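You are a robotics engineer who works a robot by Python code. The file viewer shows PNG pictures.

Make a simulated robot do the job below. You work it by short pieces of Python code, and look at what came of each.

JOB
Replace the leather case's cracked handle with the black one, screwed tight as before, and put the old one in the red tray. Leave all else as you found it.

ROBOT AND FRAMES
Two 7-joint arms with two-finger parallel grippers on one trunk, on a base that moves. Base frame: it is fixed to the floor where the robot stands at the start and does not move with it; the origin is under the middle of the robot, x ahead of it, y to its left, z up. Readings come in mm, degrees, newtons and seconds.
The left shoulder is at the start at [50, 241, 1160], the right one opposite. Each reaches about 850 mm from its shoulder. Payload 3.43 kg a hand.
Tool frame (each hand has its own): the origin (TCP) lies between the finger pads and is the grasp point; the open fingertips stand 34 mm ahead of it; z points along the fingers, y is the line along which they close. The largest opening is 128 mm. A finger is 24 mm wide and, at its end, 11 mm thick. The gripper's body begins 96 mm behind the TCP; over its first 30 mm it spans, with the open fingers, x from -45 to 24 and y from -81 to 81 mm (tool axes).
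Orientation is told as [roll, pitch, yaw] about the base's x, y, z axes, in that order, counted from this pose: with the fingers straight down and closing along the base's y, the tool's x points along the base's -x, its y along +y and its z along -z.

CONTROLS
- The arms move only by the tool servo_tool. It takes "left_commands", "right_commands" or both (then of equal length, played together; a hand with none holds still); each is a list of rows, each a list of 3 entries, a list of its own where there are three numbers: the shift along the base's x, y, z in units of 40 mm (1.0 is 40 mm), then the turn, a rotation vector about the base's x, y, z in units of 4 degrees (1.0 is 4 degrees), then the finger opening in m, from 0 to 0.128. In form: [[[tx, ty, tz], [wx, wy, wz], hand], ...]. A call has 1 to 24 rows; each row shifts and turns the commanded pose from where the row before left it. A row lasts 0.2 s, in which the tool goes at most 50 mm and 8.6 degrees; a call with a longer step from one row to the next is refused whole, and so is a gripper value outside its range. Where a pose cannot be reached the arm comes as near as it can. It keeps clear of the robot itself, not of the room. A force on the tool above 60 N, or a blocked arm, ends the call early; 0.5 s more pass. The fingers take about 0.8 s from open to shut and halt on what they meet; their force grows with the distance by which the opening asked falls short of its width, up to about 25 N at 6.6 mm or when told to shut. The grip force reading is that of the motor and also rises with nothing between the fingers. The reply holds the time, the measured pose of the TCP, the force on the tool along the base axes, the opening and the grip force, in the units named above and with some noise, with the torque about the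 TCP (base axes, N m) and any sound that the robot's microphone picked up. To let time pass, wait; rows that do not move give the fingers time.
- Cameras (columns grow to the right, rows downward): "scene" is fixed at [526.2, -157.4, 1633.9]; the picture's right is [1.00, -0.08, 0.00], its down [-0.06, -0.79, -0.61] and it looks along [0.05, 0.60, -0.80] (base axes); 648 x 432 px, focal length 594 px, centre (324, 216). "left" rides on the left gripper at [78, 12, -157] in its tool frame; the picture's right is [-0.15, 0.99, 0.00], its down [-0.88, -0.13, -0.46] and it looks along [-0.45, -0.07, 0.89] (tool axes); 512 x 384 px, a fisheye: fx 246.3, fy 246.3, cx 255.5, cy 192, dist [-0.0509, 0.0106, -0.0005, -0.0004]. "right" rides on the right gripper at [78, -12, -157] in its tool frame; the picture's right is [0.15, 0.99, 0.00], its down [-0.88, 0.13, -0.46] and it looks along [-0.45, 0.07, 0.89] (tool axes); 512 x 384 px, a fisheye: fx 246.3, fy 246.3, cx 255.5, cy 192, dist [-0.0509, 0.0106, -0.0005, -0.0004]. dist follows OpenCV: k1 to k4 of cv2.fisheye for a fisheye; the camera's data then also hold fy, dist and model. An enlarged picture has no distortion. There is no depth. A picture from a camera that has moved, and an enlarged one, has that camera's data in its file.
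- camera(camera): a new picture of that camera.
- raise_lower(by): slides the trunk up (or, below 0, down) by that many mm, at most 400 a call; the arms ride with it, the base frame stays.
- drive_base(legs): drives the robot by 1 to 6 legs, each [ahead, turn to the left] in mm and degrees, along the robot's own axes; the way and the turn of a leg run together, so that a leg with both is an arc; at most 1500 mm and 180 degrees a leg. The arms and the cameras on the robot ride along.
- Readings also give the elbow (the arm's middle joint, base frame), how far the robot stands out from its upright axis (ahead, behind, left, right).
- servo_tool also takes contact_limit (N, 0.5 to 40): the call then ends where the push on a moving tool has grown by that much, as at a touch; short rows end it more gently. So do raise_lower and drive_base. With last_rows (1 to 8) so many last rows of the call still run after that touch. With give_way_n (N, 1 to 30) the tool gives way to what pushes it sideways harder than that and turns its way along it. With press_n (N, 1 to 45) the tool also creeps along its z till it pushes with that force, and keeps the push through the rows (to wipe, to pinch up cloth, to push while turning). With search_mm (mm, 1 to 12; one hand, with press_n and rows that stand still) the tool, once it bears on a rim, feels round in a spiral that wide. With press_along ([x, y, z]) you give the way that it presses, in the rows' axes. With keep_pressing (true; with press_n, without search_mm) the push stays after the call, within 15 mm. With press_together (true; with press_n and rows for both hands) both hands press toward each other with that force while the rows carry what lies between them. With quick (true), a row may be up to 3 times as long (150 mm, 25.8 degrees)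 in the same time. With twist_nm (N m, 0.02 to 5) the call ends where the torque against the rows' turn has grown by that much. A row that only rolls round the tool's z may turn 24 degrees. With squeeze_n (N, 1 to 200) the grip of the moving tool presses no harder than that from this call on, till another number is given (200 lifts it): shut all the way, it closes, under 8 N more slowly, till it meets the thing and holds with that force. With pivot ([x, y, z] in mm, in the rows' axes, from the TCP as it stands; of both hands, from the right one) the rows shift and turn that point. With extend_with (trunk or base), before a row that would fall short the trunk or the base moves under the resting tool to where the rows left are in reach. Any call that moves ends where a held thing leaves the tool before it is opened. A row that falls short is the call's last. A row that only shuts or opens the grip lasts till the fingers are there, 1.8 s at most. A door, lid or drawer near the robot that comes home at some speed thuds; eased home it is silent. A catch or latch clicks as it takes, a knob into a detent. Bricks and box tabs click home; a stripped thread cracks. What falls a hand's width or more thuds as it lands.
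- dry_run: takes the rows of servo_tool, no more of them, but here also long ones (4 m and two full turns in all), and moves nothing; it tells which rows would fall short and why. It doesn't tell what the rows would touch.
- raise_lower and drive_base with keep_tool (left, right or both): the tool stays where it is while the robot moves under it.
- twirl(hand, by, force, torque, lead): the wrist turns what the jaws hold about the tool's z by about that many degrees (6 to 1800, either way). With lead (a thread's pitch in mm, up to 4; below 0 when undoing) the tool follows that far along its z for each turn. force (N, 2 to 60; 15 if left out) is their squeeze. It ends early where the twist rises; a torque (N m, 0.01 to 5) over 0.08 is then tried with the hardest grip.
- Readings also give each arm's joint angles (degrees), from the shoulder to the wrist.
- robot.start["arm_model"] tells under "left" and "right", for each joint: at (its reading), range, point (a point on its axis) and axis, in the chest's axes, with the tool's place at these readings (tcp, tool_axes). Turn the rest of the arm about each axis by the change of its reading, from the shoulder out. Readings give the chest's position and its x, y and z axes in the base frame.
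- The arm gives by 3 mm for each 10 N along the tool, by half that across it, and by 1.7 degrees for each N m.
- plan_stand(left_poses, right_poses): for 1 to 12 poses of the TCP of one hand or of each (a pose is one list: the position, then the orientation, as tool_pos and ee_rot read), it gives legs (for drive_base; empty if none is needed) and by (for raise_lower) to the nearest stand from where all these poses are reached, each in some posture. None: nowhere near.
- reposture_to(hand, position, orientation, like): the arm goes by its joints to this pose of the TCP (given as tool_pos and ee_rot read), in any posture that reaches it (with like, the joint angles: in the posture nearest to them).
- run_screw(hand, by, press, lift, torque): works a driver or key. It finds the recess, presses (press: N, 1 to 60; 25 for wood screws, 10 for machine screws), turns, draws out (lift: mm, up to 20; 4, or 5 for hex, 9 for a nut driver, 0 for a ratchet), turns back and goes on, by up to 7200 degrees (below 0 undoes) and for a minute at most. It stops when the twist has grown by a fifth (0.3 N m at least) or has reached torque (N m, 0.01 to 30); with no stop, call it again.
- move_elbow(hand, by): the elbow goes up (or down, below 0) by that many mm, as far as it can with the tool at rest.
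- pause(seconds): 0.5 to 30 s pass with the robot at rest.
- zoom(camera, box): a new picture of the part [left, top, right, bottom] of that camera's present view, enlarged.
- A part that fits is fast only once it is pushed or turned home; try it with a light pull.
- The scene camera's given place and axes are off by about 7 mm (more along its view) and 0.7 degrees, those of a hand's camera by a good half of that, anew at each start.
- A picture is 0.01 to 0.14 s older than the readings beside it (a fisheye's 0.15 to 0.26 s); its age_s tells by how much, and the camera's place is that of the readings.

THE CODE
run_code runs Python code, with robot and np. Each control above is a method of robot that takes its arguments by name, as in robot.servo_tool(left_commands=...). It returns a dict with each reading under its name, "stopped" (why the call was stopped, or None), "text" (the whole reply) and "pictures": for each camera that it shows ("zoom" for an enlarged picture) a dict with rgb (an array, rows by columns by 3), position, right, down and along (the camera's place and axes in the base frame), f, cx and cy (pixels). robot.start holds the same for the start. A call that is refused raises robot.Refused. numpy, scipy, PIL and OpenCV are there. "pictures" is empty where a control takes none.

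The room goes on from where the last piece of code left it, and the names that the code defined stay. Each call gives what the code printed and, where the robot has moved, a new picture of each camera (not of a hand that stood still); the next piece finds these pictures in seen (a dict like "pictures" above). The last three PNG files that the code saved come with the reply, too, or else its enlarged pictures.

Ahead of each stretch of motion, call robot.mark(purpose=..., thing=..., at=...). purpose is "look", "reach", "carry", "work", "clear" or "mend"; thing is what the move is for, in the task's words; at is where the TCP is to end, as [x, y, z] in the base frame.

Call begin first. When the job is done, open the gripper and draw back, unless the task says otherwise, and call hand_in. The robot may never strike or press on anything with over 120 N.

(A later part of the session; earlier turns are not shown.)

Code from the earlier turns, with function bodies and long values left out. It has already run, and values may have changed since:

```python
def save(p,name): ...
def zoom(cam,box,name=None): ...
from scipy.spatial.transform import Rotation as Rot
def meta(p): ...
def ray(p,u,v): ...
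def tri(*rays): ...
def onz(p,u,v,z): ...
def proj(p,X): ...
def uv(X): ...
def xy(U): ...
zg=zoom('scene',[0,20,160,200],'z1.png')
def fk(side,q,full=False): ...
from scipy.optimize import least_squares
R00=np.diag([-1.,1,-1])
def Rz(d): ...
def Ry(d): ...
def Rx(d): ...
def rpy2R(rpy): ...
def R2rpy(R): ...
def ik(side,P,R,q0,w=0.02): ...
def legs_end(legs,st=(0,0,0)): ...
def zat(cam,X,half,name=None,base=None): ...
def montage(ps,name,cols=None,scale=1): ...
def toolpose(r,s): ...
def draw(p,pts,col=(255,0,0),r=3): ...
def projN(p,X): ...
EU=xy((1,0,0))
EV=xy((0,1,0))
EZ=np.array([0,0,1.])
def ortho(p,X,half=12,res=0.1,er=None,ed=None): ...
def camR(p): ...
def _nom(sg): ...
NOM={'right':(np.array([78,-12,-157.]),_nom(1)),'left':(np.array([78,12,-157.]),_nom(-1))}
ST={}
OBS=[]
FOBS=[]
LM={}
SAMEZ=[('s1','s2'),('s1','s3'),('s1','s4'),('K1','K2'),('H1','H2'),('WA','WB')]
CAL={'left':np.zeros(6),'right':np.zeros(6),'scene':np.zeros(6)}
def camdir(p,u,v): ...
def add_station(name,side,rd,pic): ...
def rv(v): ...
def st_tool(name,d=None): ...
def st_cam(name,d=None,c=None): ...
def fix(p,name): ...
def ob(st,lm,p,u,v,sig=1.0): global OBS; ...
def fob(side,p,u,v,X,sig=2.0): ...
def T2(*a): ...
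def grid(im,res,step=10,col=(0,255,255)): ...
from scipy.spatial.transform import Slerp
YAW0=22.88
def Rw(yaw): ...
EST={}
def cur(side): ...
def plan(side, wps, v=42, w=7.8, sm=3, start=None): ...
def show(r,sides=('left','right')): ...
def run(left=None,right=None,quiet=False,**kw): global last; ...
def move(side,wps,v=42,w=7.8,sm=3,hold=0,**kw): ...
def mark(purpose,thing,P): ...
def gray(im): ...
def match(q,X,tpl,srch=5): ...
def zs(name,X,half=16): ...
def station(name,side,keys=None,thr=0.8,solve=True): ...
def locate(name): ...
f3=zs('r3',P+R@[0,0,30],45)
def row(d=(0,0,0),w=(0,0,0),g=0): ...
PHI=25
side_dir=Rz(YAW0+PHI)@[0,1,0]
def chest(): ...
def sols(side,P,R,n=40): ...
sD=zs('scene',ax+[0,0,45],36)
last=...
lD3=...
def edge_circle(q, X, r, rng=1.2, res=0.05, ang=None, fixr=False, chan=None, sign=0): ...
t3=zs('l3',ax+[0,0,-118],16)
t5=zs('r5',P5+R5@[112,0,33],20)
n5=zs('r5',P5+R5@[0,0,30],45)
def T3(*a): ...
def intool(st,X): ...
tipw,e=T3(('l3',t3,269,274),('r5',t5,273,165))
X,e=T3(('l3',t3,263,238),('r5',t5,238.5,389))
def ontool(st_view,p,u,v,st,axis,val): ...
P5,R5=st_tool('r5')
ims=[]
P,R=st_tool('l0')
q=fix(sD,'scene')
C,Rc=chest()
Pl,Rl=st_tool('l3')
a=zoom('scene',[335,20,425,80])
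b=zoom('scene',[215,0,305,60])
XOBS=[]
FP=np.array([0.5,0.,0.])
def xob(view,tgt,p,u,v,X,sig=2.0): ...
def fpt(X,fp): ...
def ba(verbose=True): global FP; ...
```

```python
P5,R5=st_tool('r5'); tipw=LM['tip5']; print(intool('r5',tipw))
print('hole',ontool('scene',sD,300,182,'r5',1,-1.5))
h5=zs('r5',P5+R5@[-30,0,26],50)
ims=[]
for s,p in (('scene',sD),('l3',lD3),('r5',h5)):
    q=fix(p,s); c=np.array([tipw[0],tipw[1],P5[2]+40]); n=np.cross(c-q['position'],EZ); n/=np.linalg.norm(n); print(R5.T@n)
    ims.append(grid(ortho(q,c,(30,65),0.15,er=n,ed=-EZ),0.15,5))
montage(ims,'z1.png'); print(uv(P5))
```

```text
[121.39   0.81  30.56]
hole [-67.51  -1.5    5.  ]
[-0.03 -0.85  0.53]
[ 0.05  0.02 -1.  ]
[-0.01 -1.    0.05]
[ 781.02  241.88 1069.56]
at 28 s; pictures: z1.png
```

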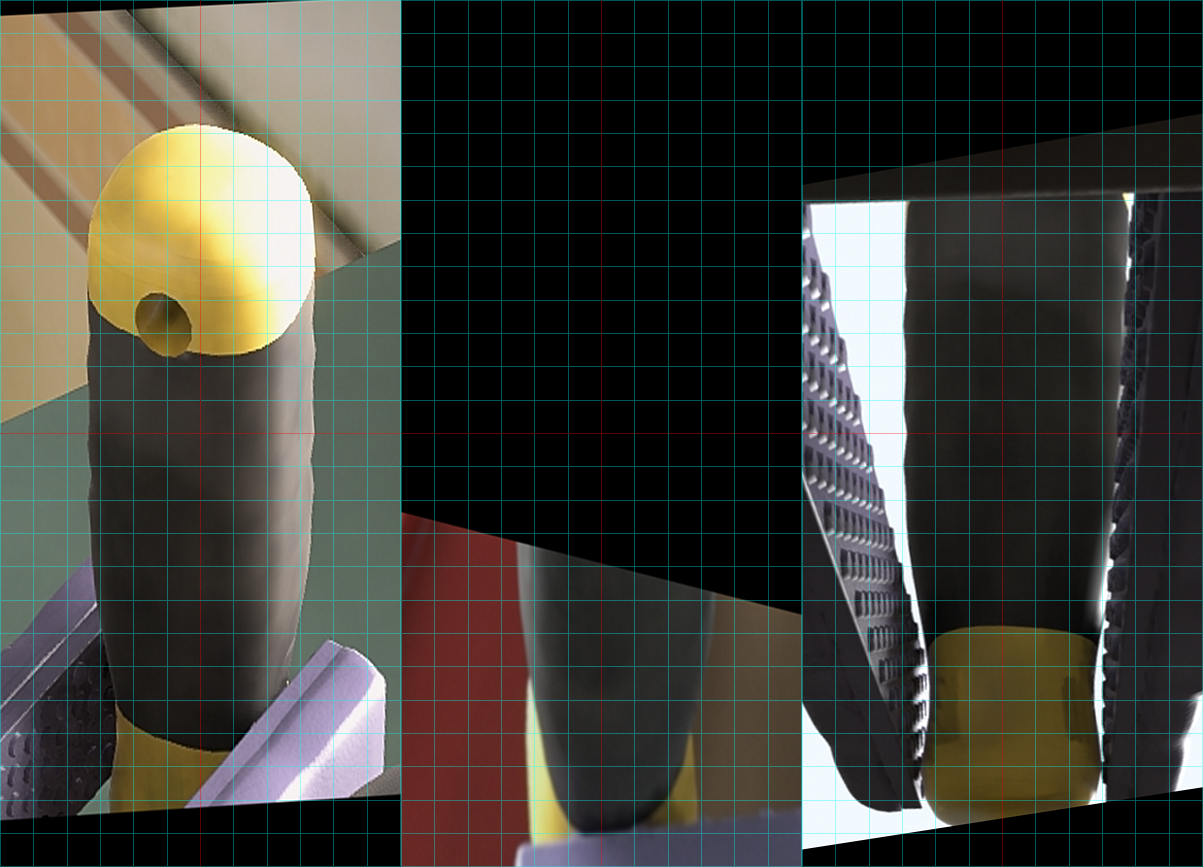

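```python
hc=np.array([tipw[0],tipw[1],P5[2]+53])-2.2*R5[:,1]-2.6*R5[:,2]
zd_=(tipw-hc)/np.linalg.norm(tipw-hc)
def align_z(R,z):
    a=np.cross(R[:,2],z); s=np.linalg.norm(a)
    return R if s<1e-9 else Rot.from_rotvec(a/s*np.arcsin(s)).as_matrix()@R
RL=align_z(Rw(PHI+90),zd_); print(uv(hc),R2rpy(RL))
EST['left']=st_tool('l3')
rows,o=plan('left',[(hc+[0,0,13]+55*side_dir,RL,56),(hc+[0,0,10]+5*side_dir,RL,52,25),(hc,RL,48,12)],v=35)
print(robot.dry_run(left_commands=rows)['text'])
mark('reach','screwdriver handle',hc)
run(left=rows)
station('l4','left'); Pl,Rl=st_tool('l4')
a=zs('scene',hc,40); b=zs('l4',Pl+Rl@[0,0,40],55); station('r6','right',keys=[]); c=zs('r6',hc-[0,0,20],50)
montage([a,b,c],'z1.png',2)
```

```text
[ 800.77  250.36 1122.69] [ -0.85  -0.72 137.89]
every row is in reach
t 30.3 stopped: None
  left uv [ 801.   249.  1121.4] rot [-0.9, -0.8, 137.8] F [0.3, -0.8, -0.4] M [0.0, 0.03, 0.0] gap 48.0 0.0 q [115.2, 8.9, -91.3, 67.9, -68.6, 102.3, -4.3]
l4 s1:0.93[ 0.94 -0.12] s2:0.97[ 1.02 -0.31] K1:0.98[ 1.28 -0.55] K2:0.98[ 1.29 -0.45]
 loc d [-0.72 -0.25 -0.13  0.02  0.07 -0.03] cost 7.5 n 4 TCP uv [ 800.94  250.32 1122.4 ] rpy [ -0.87  -0.92 114.93]
r6 
 loc d [0. 0. 0. 0. 0. 0.] cost 0.0 n 0 TCP uv [ 780.65  242.32 1070.89] rpy [  4.84 -86.91  20.11]
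at 30 s; pictures: scene, left, z1.png
```

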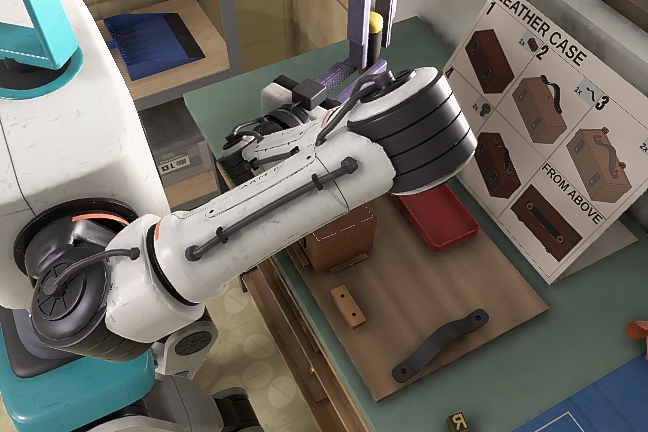

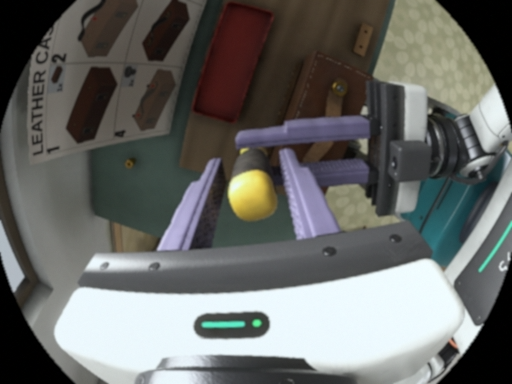

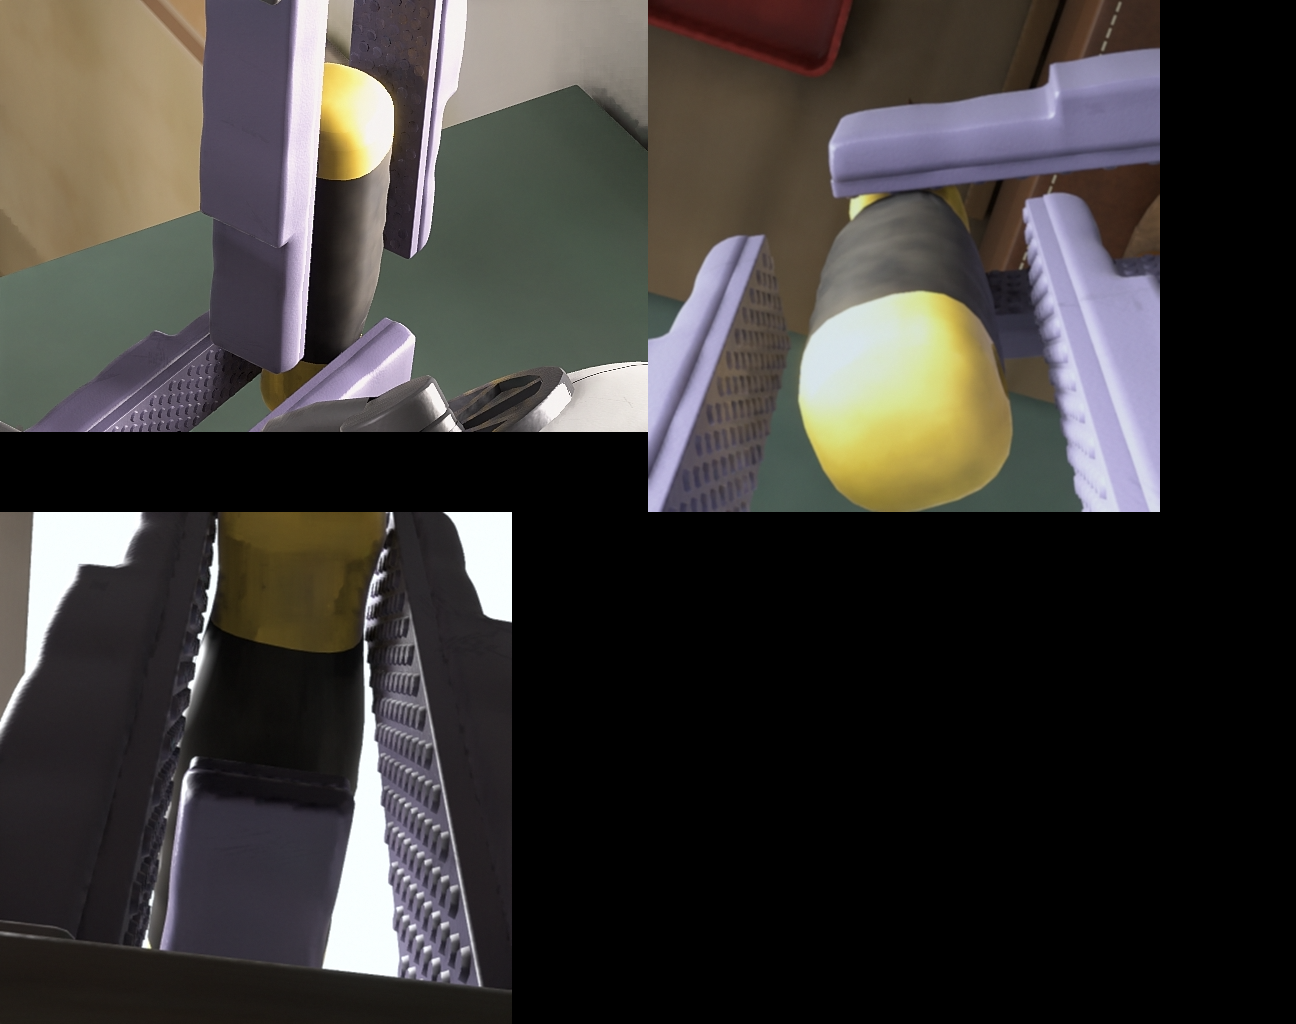

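```python
print('hc in right',intool('r5',hc))
for u,v in ((191,245),(351,263)): print(ontool('r6',c,u,v,'r6',2,-5.5))
for u,v in ((183,290),(354,290),(163,436),(323,455)): print(ontool('r6',c,u,v,'r6',2,-13))
for u,v in ((799-648,375),(1012-648,415)): print(ontool('l4',b,u,v,'l4',0,0))
print(intool('l4',hc),intool('l4',tipw))
```

```text
hc in right [-54.19  -0.49  18.64]
[-18.19 -12.35  -5.5 ]
[-17.78  11.47  -5.5 ]
[-21.24 -12.51 -13.  ]
[-17.63  11.66 -13.  ]
[-48.08 -12.89 -13.  ]
[-48.15  11.88 -13.  ]
[  0.   -16.77  -4.47]
[  0.    16.55 -26.65]
[-0.12  0.13 -0.29] [  0.49   0.2  175.7 ]
at 30 s; pictures: none, as the robot has not moved
```

```python
HO=dict(PL=st_tool('l4')[0],RL=st_tool('l4')[1],PR=P5.copy(),RR=R5.copy())
run(left=[row(g=0)]*3,squeeze_n=200); show(last,['right'])
if 25<last['left_finger_gap']<36 and last['left_gripper_force']>20:
    Pwait=xy((690,-75,1040)); mark('clear','screwdriver',Pwait)
    run(right=[row(g=64)]); show(last,['left'])
    Rwait=Rw(5)
    rr,o=plan('right',[(P5-42*R5[:,2]+[0,0,-4],Slerp([0,1],Rot.from_matrix([R5,Rwait]))(0.08).as_matrix(),64,25),(xy((715,170,1058)),Slerp([0,1],Rot.from_matrix([R5,Rwait]))(0.25).as_matrix(),64),(Pwait,Rwait,30)],start=(P5,R5))
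    print(len(rr),robot.dry_run(right_commands=rr)['text'])
    for P,R,g in o[:9]: print(uv(P),'axis in right tool',R.T@(np.r_[hc[:2],P[2]]-P),g)
```

```text
t 31.9 stopped: None
  left uv [ 800.68  250.32 1122.9 ] rot [-0.6, -0.8, 137.8] F [-1.49, -1.15, 0.14] M [-0.06, 0.08, -0.01] gap 28.8 25.1 q [115.2, 8.9, -91.3, 68.0, -68.5, 102.3, -4.3]
t 31.9 stopped: None
  right uv [ 779.83  241.35 1069.7 ] rot [4.0, -86.9, 43.8] F [0.91, 1.07, -1.07] M [0.0, -0.02, 0.04] gap 27.0 24.6 q [116.6, 11.8, -130.6, 134.6, -1.5, -87.9, 132.4]
t 32.6 stopped: None
  right uv [ 780.12  241.01 1071.3 ] rot [3.8, -86.8, 43.9] F [0.53, 0.41, -0.14] M [0.02, 0.0, 0.02] gap 64.2 0.0 q [116.6, 11.9, -130.7, 134.8, -1.6, -87.9, 132.4]
t 32.6 stopped: None
  left uv [ 801.02  250.62 1122.4 ] rot [-0.8, -0.7, 137.8] F [-0.45, -0.61, 0.14] M [0.0, -0.01, 0.01] gap 28.8 25.0 q [115.2, 9.0, -91.3, 68.1, -68.6, 102.2, -4.2]
15 right hand would fall short: row 3, 4, 5, 6, 7, 8, 9, 10, 11, 12, 13, 14, 15 (row 3: joint 4 at its end (1 is at the shoulder); short by 5.0 mm and 1.0 degrees; another posture of the arm reaches the last pose; with extend_with the robot looks for a place from which the rows are in reach)
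[ 781.02  241.88 1069.56] axis in right tool [-1.14 -0.76 21.46] 64.0
[ 773.98  238.55 1069.23] axis in right tool [-2.21 -0.64 29.18] 64.0
[ 760.43  230.82 1068.32] axis in right tool [-5.52  1.06 44.47] 64.0
[ 742.35  214.4  1065.84] axis in right tool [-14.1    9.76  66.43] 64.0
[ 727.25  192.58 1062.22] axis in right tool [-27.4   25.92  85.56] 63.83548016647126
[ 717.77  166.22 1058.54] axis in right tool [-43.78  49.85  97.81] 62.42998105518644
[ 711.9   139.62 1055.77] axis in right tool [-60.57  76.32 103.29] 59.78350266614556
[ 709.16  112.79 1053.8 ] axis in right tool [-76.27 104.8  102.56] 56.06056483287736
[ 706.42   85.96 1051.83] axis in right tool [-91.55 133.89  98.08] 52.33762699960917
at 33 s; pictures: scene, right, left
```

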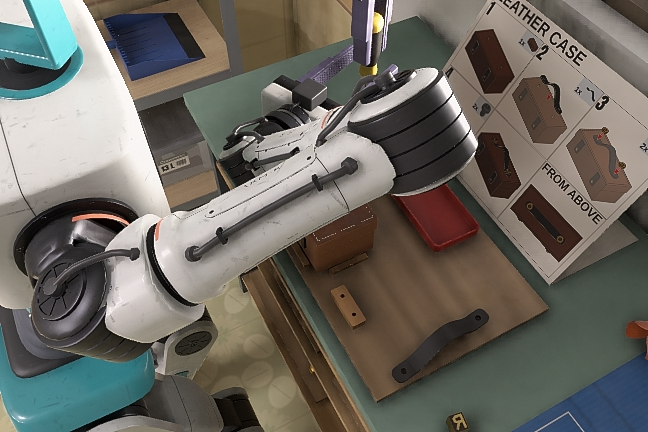

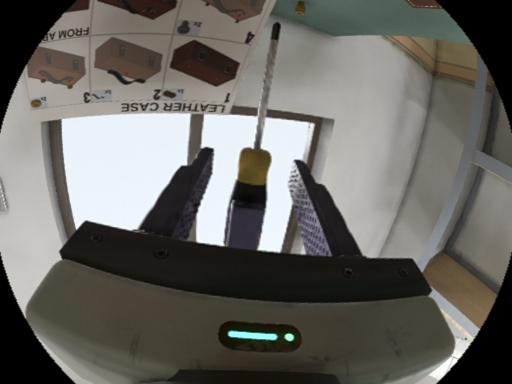

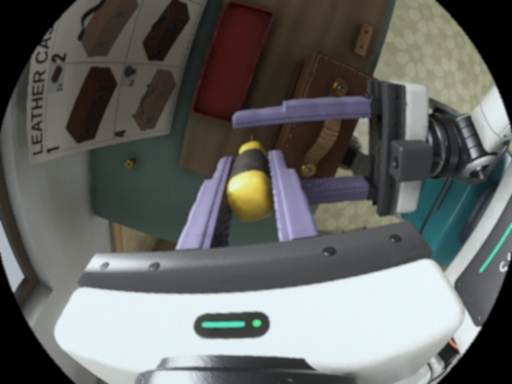

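```python
station('l5','left'); station('r7','right',keys=[])
Pl,Rl=st_tool('l5')
ta=zs('l5',Pl+Rl@[0,0,150],16); tb=zs('r7',P5+R5@[112,0,33],20); tc=zs('r7',P5+R5@[0,0,25],55)
montage([draw(fix(ta,'l5'),[Pl+Rl@[0,0,175.7]]),draw(fix(tb,'r5'),[Pl+Rl@[0,0,175.7]]),draw(fix(tc,'r5'),[Pl+Rl@[0,0,z] for z in (74,90,110)])],'z1.png')
Rh=lambda yaw,pit: Rz(YAW0+yaw)@Ry(-pit)@R00
fw=Rz(YAW0+PHI)@[1,0,0]
RET=[(P5-40*fw+[0,0,-12],Rh(25,62),64),(xy((728,170,1050)),Rh(20,42),64),(Pwait,Rwait,30)]
rr,o=plan('right',RET,start=(P5,R5))
print(len(rr),robot.dry_run(right_commands=rr)['text'])
for P,R,g in o[:10]: print(uv(P),'axis in right tool',R.T@(np.r_[hc[:2],P[2]-20]-P),g,uv(P+R@[100,0,-157]))
```

```text
l5 s1:0.85[-0.57  0.13] s2:0.97[-0.09 -0.09] K1:0.98[-0.27 -0.66] K2:0.98[-0.25 -0.4 ]
 loc d [ 0.07 -0.33 -0.72  0.07  0.02 -0.  ] cost 9.7 n 4 TCP uv [ 801.44  250.72 1122.04] rpy [ -0.9   -0.85 114.97]
r7 
 loc d [0. 0. 0. 0. 0. 0.] cost 0.0 n 0 TCP uv [ 780.26  240.86 1071.59] rpy [  3.98 -86.94  20.87]
14 every row is in reach
[ 781.02  241.88 1069.56] axis in right tool [18.83 -0.87 22.52] 64.0 [634.25 173.09 978.03]
[ 777.33  240.13 1068.34] axis in right tool [17.41 -0.85 27.39] 64.0 [627.06 169.63 984.09]
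[ 769.95  236.65 1065.89] axis in right tool [13.4  -0.83 36.85] 64.0 [613.56 163.12 996.71]
[ 758.88  231.42 1062.22] axis in right tool [ 4.54 -0.79 49.92] 64.0 [ 595.63  154.48 1016.62]
[ 748.99  222.52 1058.76] axis in right tool [-7.63  3.48 61.53] 64.0 [ 581.15  144.93 1037.37]
[ 740.71  208.59 1055.59] axis in right tool [-22.79  13.96  70.98] 64.0 [ 570.37  133.58 1058.54]
[ 734.03  189.4  1052.72] axis in right tool [-40.19  31.35  77.28] 63.93725113406387 [ 563.38  120.13 1079.71]
[ 727.77  162.1  1050.31] axis in right tool [-59.87  57.77  81.22] 61.99607152356154 [ 559.44  100.35 1100.31]
[ 721.49  128.04 1048.29] axis in right tool [-80.48  92.    81.9 ] 58.176461168493006 [ 558.24   74.67 1120.04]
[ 715.19   87.43 1046.63] axis in right tool [-100.22  134.16   78.9 ] 52.541168934794406 [ 559.65   42.88 1138.67]
at 33 s; pictures: scene, z1.png
```

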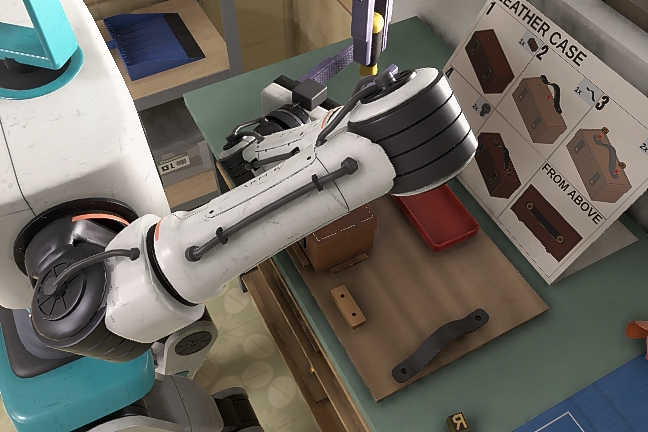

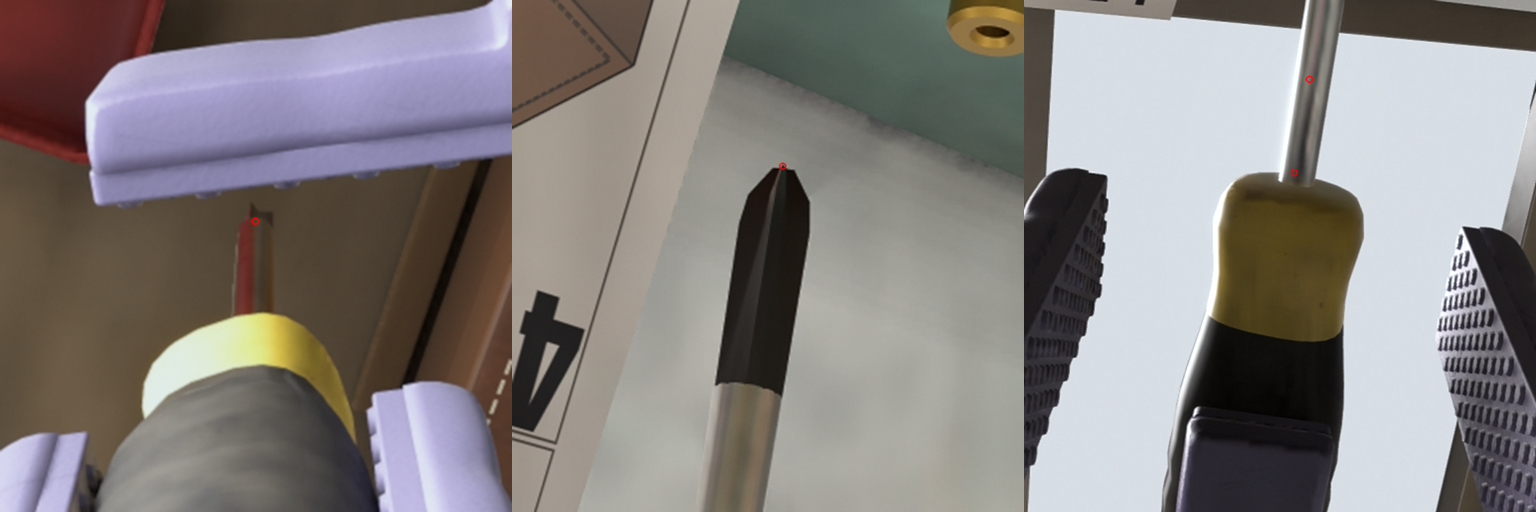

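```python
TIP=175.7; HEAD=4.8
Pwait=xy((690,-90,1040)); RET[-1]=(Pwait,Rwait,30)
rr,o=plan('right',RET,start=(P5,R5))
PB=LM['WB']+[0,0,HEAD+8+TIP]; RLs=Rw(105)
rl,o=plan('left',[(PB+[0,0,26]+12*EU,RLs,0,30),(PB,RLs,0,12)],start=(HO['PL'],HO['RL']))
rl=[row(g=0)]*9+rl
print(len(rr),len(rl)); d=robot.dry_run(left_commands=rl,right_commands=rr+[row(g=30)]*(len(rl)-len(rr)))['text']; print(d)
if 'every row' in d:
    mark('reach','right screw of the cracked handle',PB)
    run(left=rl,right=rr)
    station('l6','left'); station('r8','right')
    Pl,Rl=st_tool('l6'); T=Pl+Rl@[0,0,TIP]; print('tip-head',uv(T-LM['WB']))
    a=zs('l6',T,16); b=zs('r8',T,16); c=zs('scene',T,18)
    montage([draw(fix(p,s),[T,LM['WB']+[0,0,HEAD]]) for p,s in ((a,'l6'),(b,'r8'),(c,'scene'))],'z1.png',2)
```

```text
15 18
every row is in reach
t 36.5 stopped: None
  left uv [ 693.59  153.33 1093.9 ] rot [-0.3, 0.3, 128.2] F [-0.4, -0.3, 1.3] M [-0.02, 0.01, 0.0] gap 28.8 25.5 q [115.1, 1.0, -87.7, 83.4, -65.7, 95.1, 9.2]
  right uv [ 689.95  -91.68 1041.4 ] rot [0.1, 0.1, 28.3] F [-0.2, 0.9, 0.3] M [0.01, 0.03, -0.03] gap 29.0 0.1 q [138.9, 65.1, -124.9, 117.0, 111.7, -91.2, 40.7]
l6 s1:0.99[-0.13  0.02] s2:0.98[-0.19 -0.02] s3:0.96[-0.04 -1.21] K1:0.99[ 0.29 -0.09] K2:0.98[ 0.27 -0.11]
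 loc d [ 0.23 -0.05  0.8   0.03  0.05 -0.05] cost 9.8 n 5 TCP uv [ 693.91  153.77 1095.22] rpy [ -0.31   0.22 105.27]
r8 s1:0.99[1.13 1.02] s2:0.97[1.83 0.9 ] s3:0.92[1.65 1.26] K1:0.98[1.43 0.2 ] K2:0.98[1.47 0.38]
 loc d [-0.78 -0.47 -1.02 -0.01  0.07  0.05] cost 16.1 n 5 TCP uv [ 688.45  -91.1  1040.79] rpy [0.14 0.16 5.39]
tip-head [ 1.83 -0.01 12.67]
at 37 s; pictures: scene, right, left, z1.png
```

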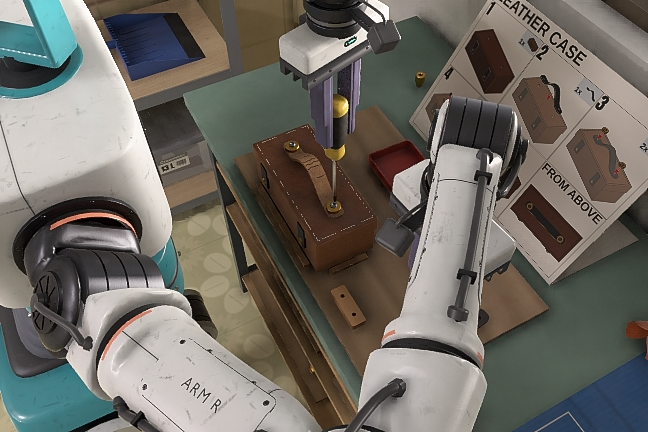

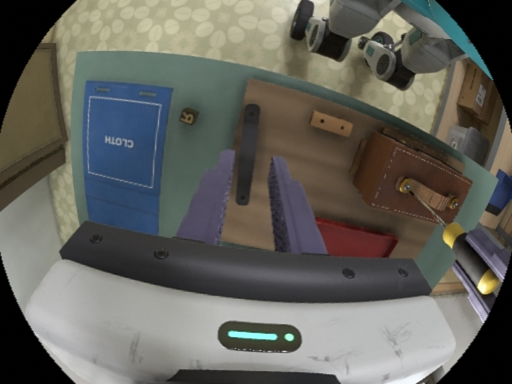

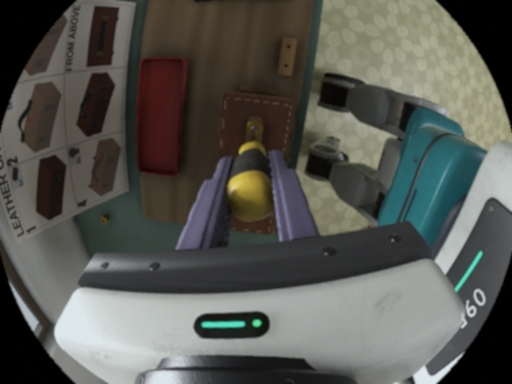

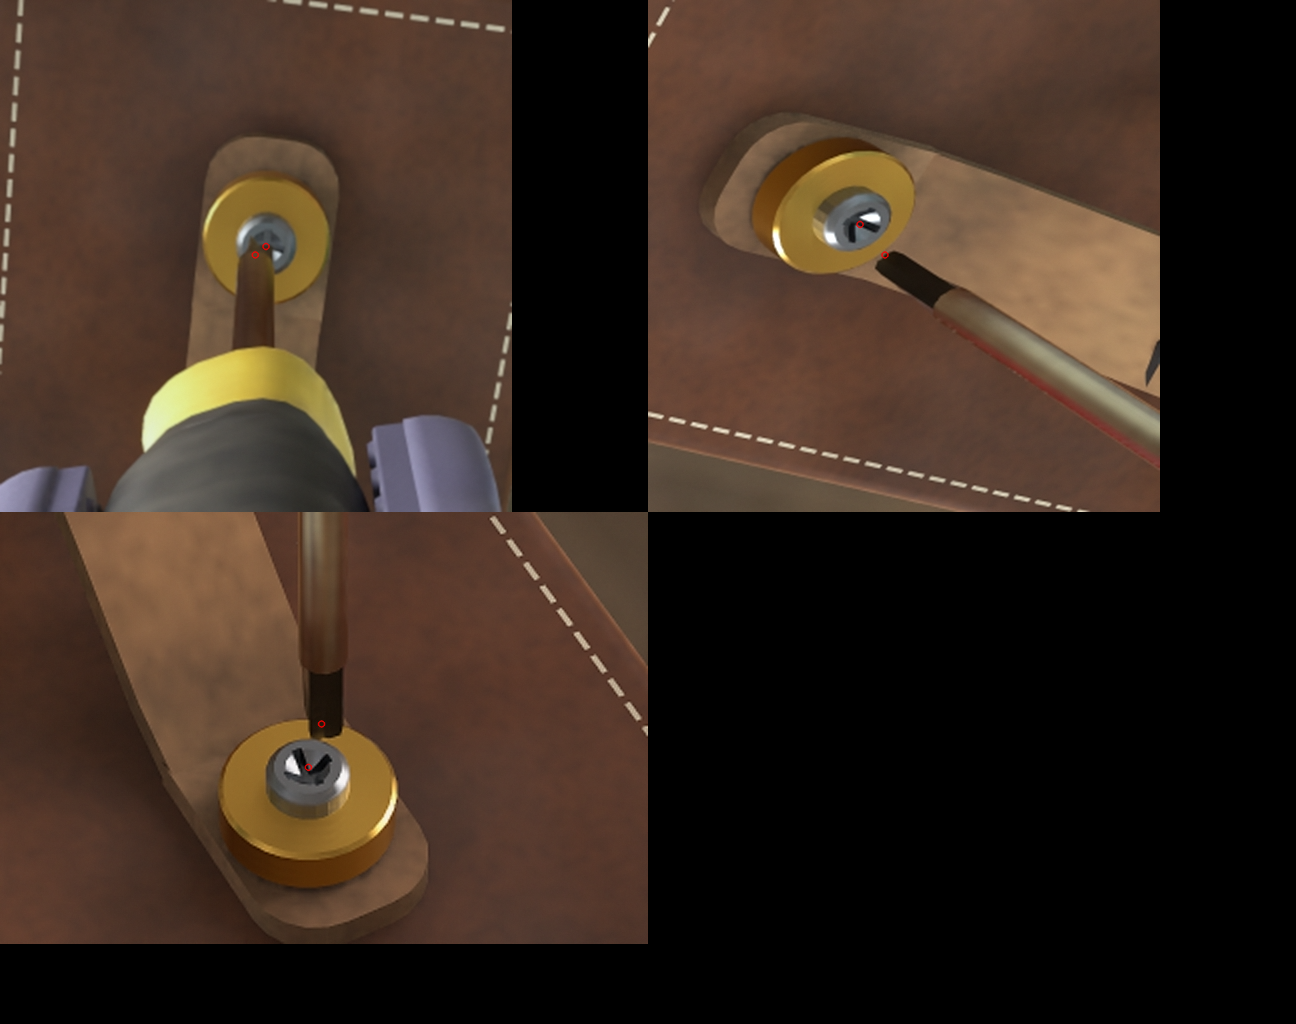

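```python
dv=LM['WB']+[0,0,HEAD+5.5]-T
run(left=[row(dv/2),row(dv/2)])
station('l7','left'); Pl,Rl=st_tool('l7'); T=Pl+Rl@[0,0,TIP]; print('tip-head',uv(T-LM['WB']))
if np.linalg.norm((T-LM['WB'])[:2])<1.3:
    mark('work','right screw of the cracked handle',Pl-[0,0,5])
    last=robot.run_screw(hand='left',by=-1080,press=10,lift=4); EST.pop('left',None); print(last['text'])
    station('l8','left'); Pl,Rl=st_tool('l8'); T=Pl+Rl@[0,0,TIP]; print('tip-head',uv(T-LM['WB']))
    a=zs('l8',T,16); b=zs('r8',T,16); c=zs('scene',T,18)
    montage([draw(fix(p,s),[T,LM['WB']+[0,0,HEAD]]) for p,s in ((a,'l8'),(b,'r8'),(c,'scene'))],'z1.png',2)
```

```text
t 37.2 stopped: None
  left uv [ 691.24  154.2  1092.3 ] rot [-0.3, 0.4, 128.1] F [0.2, 0.6, 1.1] M [-0.01, -0.04, 0.01] gap 28.8 25.3 q [115.0, 1.2, -87.7, 84.1, -65.8, 94.8, 9.6]
l7 s1:0.99[0.02 0.71] s2:0.98[0.19 0.59] s3:0.96[ 0.35 -0.24] K1:0.99[0.39 0.3 ] K2:0.98[0.42 0.35]
 loc d [ 0.18 -0.65  0.27  0.04  0.05 -0.02] cost 10.8 n 5 TCP uv [ 691.18  154.02 1092.44] rpy [ -0.34   0.24 105.24]
tip-head [-0.8   0.21  9.89]
t: 97.8
left_tool_pos: [580.1, 409.8, 1091.4]
left_ee_rot: [-0.1, -0.4, -84.7]
left_contact_force: [-0.7, 0.6, -0.9]
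left_moment: [0.02, 0.02, 0.01]
left_finger_gap: 28.8
left_gripper_force: 25.2
left_joint angles: [133.9, -1.7, -110.5, 83.9, -42.6, 78.3, 144.4]
left_elbow: [376.3, 628.4, 1368.8]
right_tool_pos: [672.3, 180.8, 1041.5]
right_ee_rot: [0.1, 0.1, 28.3]
right_contact_force: [0.1, -0.3, -0.3]
right_moment: [0.0, -0.01, -0.03]
right_finger_gap: 29.0
right_gripper_force: 0.1
right_joint angles: [138.8, 65.1, -125.0, 117.0, 111.6, -91.1, 40.7]
right_elbow: [547.8, -89.7, 1266.1]
trunk travel left (down, up): [-334.0, 67.0]
robot x, y, heading: [201.8, 321.6, 23.0]
stands out: [450.0, 280.0, 296.0, 586.0]
chest position: [202.6, 323.3, 1161.6]
chest axes: [[0.9205, 0.3909, 0.0001], [-0.3909, 0.9205, 0.0], [-0.0001, 0.0, 1.0]]
turned: -908.0
l8 s2:0.97[0.68 0.59] s3:0.99[-0.02  1.74] H2:0.87[1.24 0.12]
 loc d [-0.02 -1.07 -1.55 -0.05  0.02 -0.04] cost 14.8 n 3 TCP uv [ 692.2   154.34 1090.65] rpy [  -0.03   -0.55 -107.66]
tip-head [-1.59 -0.63  8.11]
at 98 s; pictures: scene, left, z1.png
```

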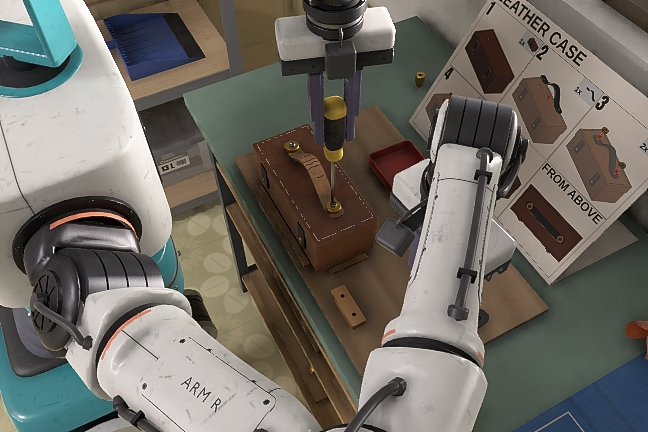

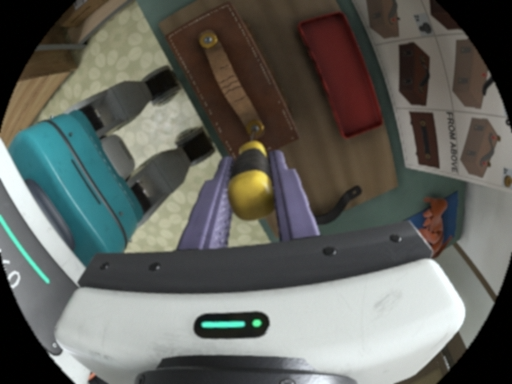

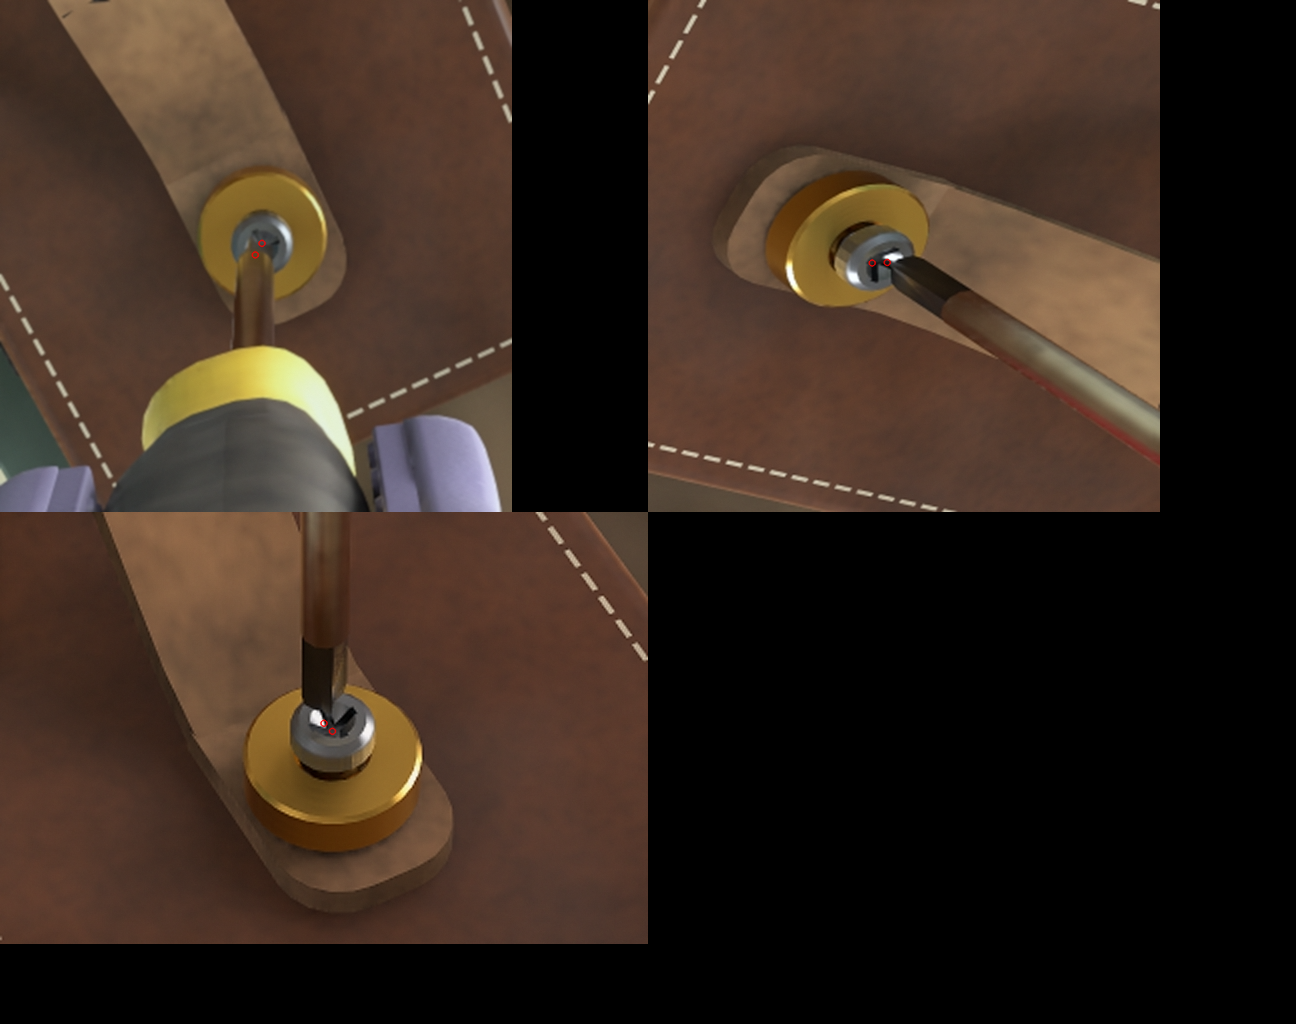

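```python
PA=LM['WA']+[0,0,HEAD+6+TIP]; RA=Rw(-107.66-115)
up=np.array([0,0,1.])
sl=Slerp([0,1],Rot.from_matrix([Rl,RA]))
rl,o=plan('left',[(Pl+[0,0,36]+10*EV,sl(0.15).as_matrix(),0,20),(PA+[0,0,33]-15*EV,sl(0.85).as_matrix(),0),(PA,RA,0,12)])
d=robot.dry_run(left_commands=rl)['text']; print(len(rl),d)
print([tuple(uv(P+R@[0,0,TIP])[1:].round(0)) for P,R,g in o])
if 'every row' in d:
    mark('reach','left screw of the cracked handle',PA)
    run(left=rl)
    station('l9','left'); Pl,Rl=st_tool('l9'); T=Pl+Rl@[0,0,TIP]; print('tip-head',uv(T-LM['WA']))
    a=zs('l9',T,16); b=zs('r8',T,16); c=zs('scene',T,18)
    montage([draw(fix(p,s),[T,LM['WA']+[0,0,HEAD]]) for p,s in ((a,'l9'),(b,'r8'),(c,'scene'))],'z1.png',2)
```

```text
18 every row is in reach
[(np.float64(153.0), np.float64(915.0)), (np.float64(154.0), np.float64(920.0)), (np.float64(157.0), np.float64(931.0)), (np.float64(163.0), np.float64(943.0)), (np.float64(172.0), np.float64(949.0)), (np.float64(183.0), np.float64(951.0)), (np.float64(194.0), np.float64(951.0)), (np.float64(206.0), np.float64(951.0)), (np.float64(217.0), np.float64(951.0)), (np.float64(229.0), np.float64(951.0)), (np.float64(240.0), np.float64(951.0)), (np.float64(252.0), np.float64(951.0)), (np.float64(263.0), np.float64(951.0)), (np.float64(274.0), np.float64(950.0)), (np.float64(283.0), np.float64(946.0)), (np.float64(290.0), np.float64(939.0)), (np.float64(295.0), np.float64(928.0)), (np.float64(298.0), np.float64(921.0)), (np.float64(300.0), np.float64(918.0))]
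t 101.8 stopped: None
  left uv [ 693.76  301.55 1095.2 ] rot [0.5, 0.1, 160.1] F [0.1, 0.5, -1.3] M [0.0, 0.0, 0.0] gap 28.8 25.1 q [119.2, 27.6, -93.1, 104.3, -62.0, 93.4, 34.0]
l9 s1:0.99[0.49 0.34] s2:0.97[1.12 0.09] s4:0.98[1.29 0.7 ] K1:0.99[ 0.83 -0.09] K2:0.98[0.92 0.13]
 loc d [-0.63 -0.89 -0.78  0.    0.06  0.04] cost 14.0 n 5 TCP uv [ 692.67  301.28 1094.45] rpy [  0.5    0.01 137.28]
tip-head [-0.81  0.27 11.94]
at 102 s; pictures: scene, left, z1.png
```

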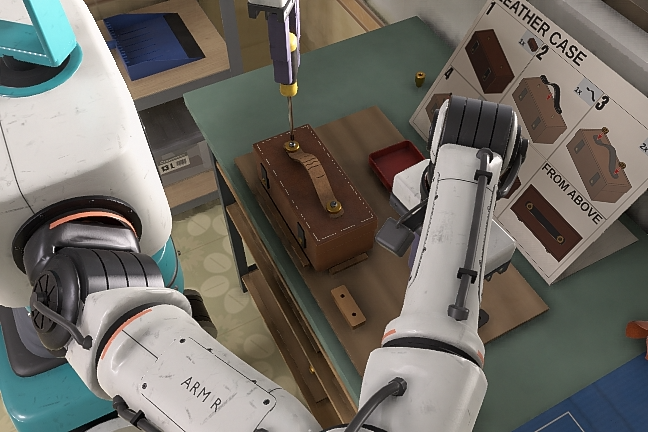

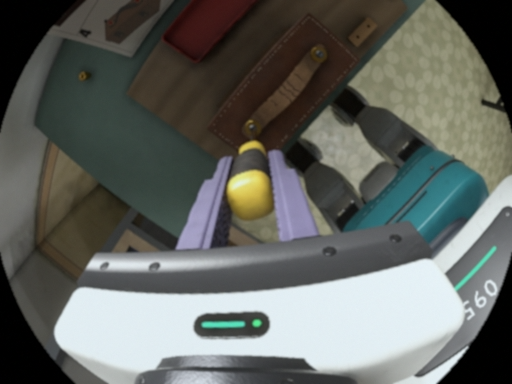

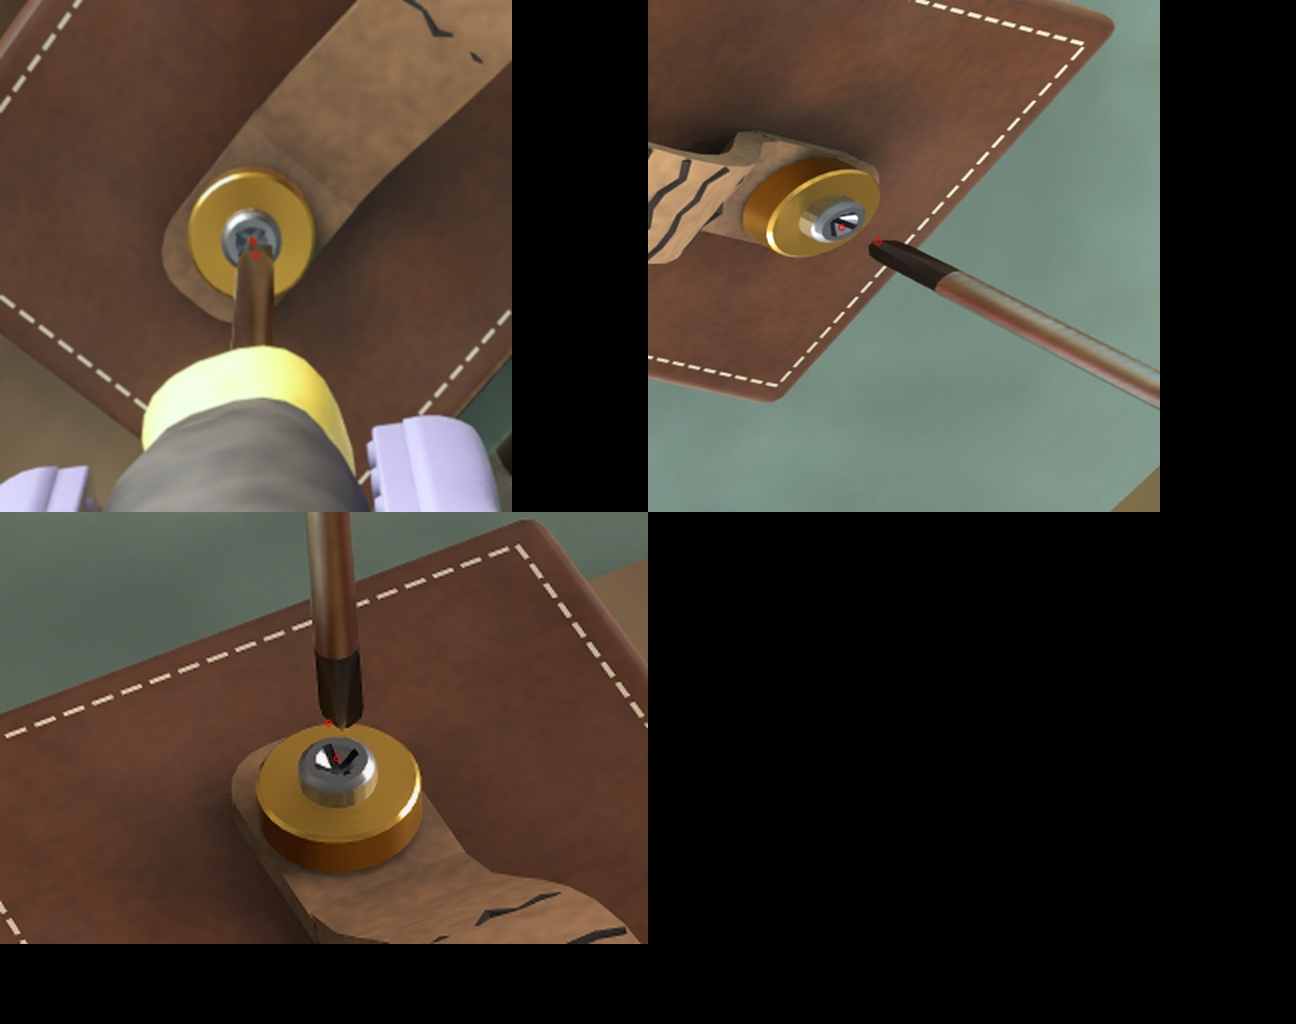

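```python
X,e=T3(('r8',b,871-648,246),('scene',c,341,731-512)); print('tip meas',uv(X-LM['WA']),e,intool('l9',X))
mark('work','left screw of the cracked handle',Pl-[0,0,7])
last=robot.run_screw(hand='left',by=-720,press=10,lift=4); EST.pop('left',None); print(last['text'])
station('l10','left'); Pl,Rl=st_tool('l10'); T=Pl+Rl@[0,0,TIP]; print('tip-head',uv(T-LM['WA']))
a=zs('l10',T,16); b=zs('r8',T,16); c=zs('scene',T,18); d=zs('scene',LM['WB'],18)
montage([draw(fix(p,s),[T,LM['WA']+[0,0,HEAD],LM['WB']+[0,0,HEAD]]) for p,s in ((a,'l10'),(b,'r8'),(c,'scene'),(d,'scene'))],'z1.png',2)
```

```text
tip meas [-0.31 -3.33 13.77] [0.35, 0.35] [  2.8    2.34 173.88]
t: 155.1
left_tool_pos: [523.8, 542.6, 1087.3]
left_ee_rot: [-0.1, -0.1, 85.9]
left_contact_force: [-0.4, -0.8, -0.9]
left_moment: [0.01, -0.05, 0.0]
left_finger_gap: 28.8
left_gripper_force: 25.2
left_joint angles: [113.6, 27.6, -87.1, 105.2, -66.1, 97.4, -37.4]
left_elbow: [345.9, 780.8, 1276.5]
right_tool_pos: [672.3, 180.8, 1041.5]
right_ee_rot: [0.1, 0.1, 28.3]
right_contact_force: [-0.5, 0.2, -0.1]
right_moment: [0.02, 0.02, 0.02]
right_finger_gap: 29.0
right_gripper_force: 0.0
right_joint angles: [138.9, 65.1, -124.9, 116.9, 111.7, -91.2, 40.7]
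right_elbow: [547.7, -90.6, 1263.5]
trunk travel left (down, up): [-333.0, 68.0]
robot x, y, heading: [201.8, 321.6, 23.0]
stands out: [450.0, 280.0, 423.0, 586.0]
chest position: [203.6, 322.6, 1160.7]
chest axes: [[0.9205, 0.3908, 0.0001], [-0.3908, 0.9205, -0.0001], [-0.0001, 0.0001, 1.0]]
turned: -719.0
l10 s2:0.99[-0.35 -0.79] s3:0.99[-0.36 -0.49] H2:0.95[-0.43 -0.95]
 loc d [ 0.08  0.62 -0.26  0.03 -0.01  0.02] cost 2.0 n 3 TCP uv [ 692.95  301.02 1086.96] rpy [-0.16 -0.14 63.04]
tip-head [1.12 1.35 4.44]
at 155 s; pictures: scene, left, z1.png
```

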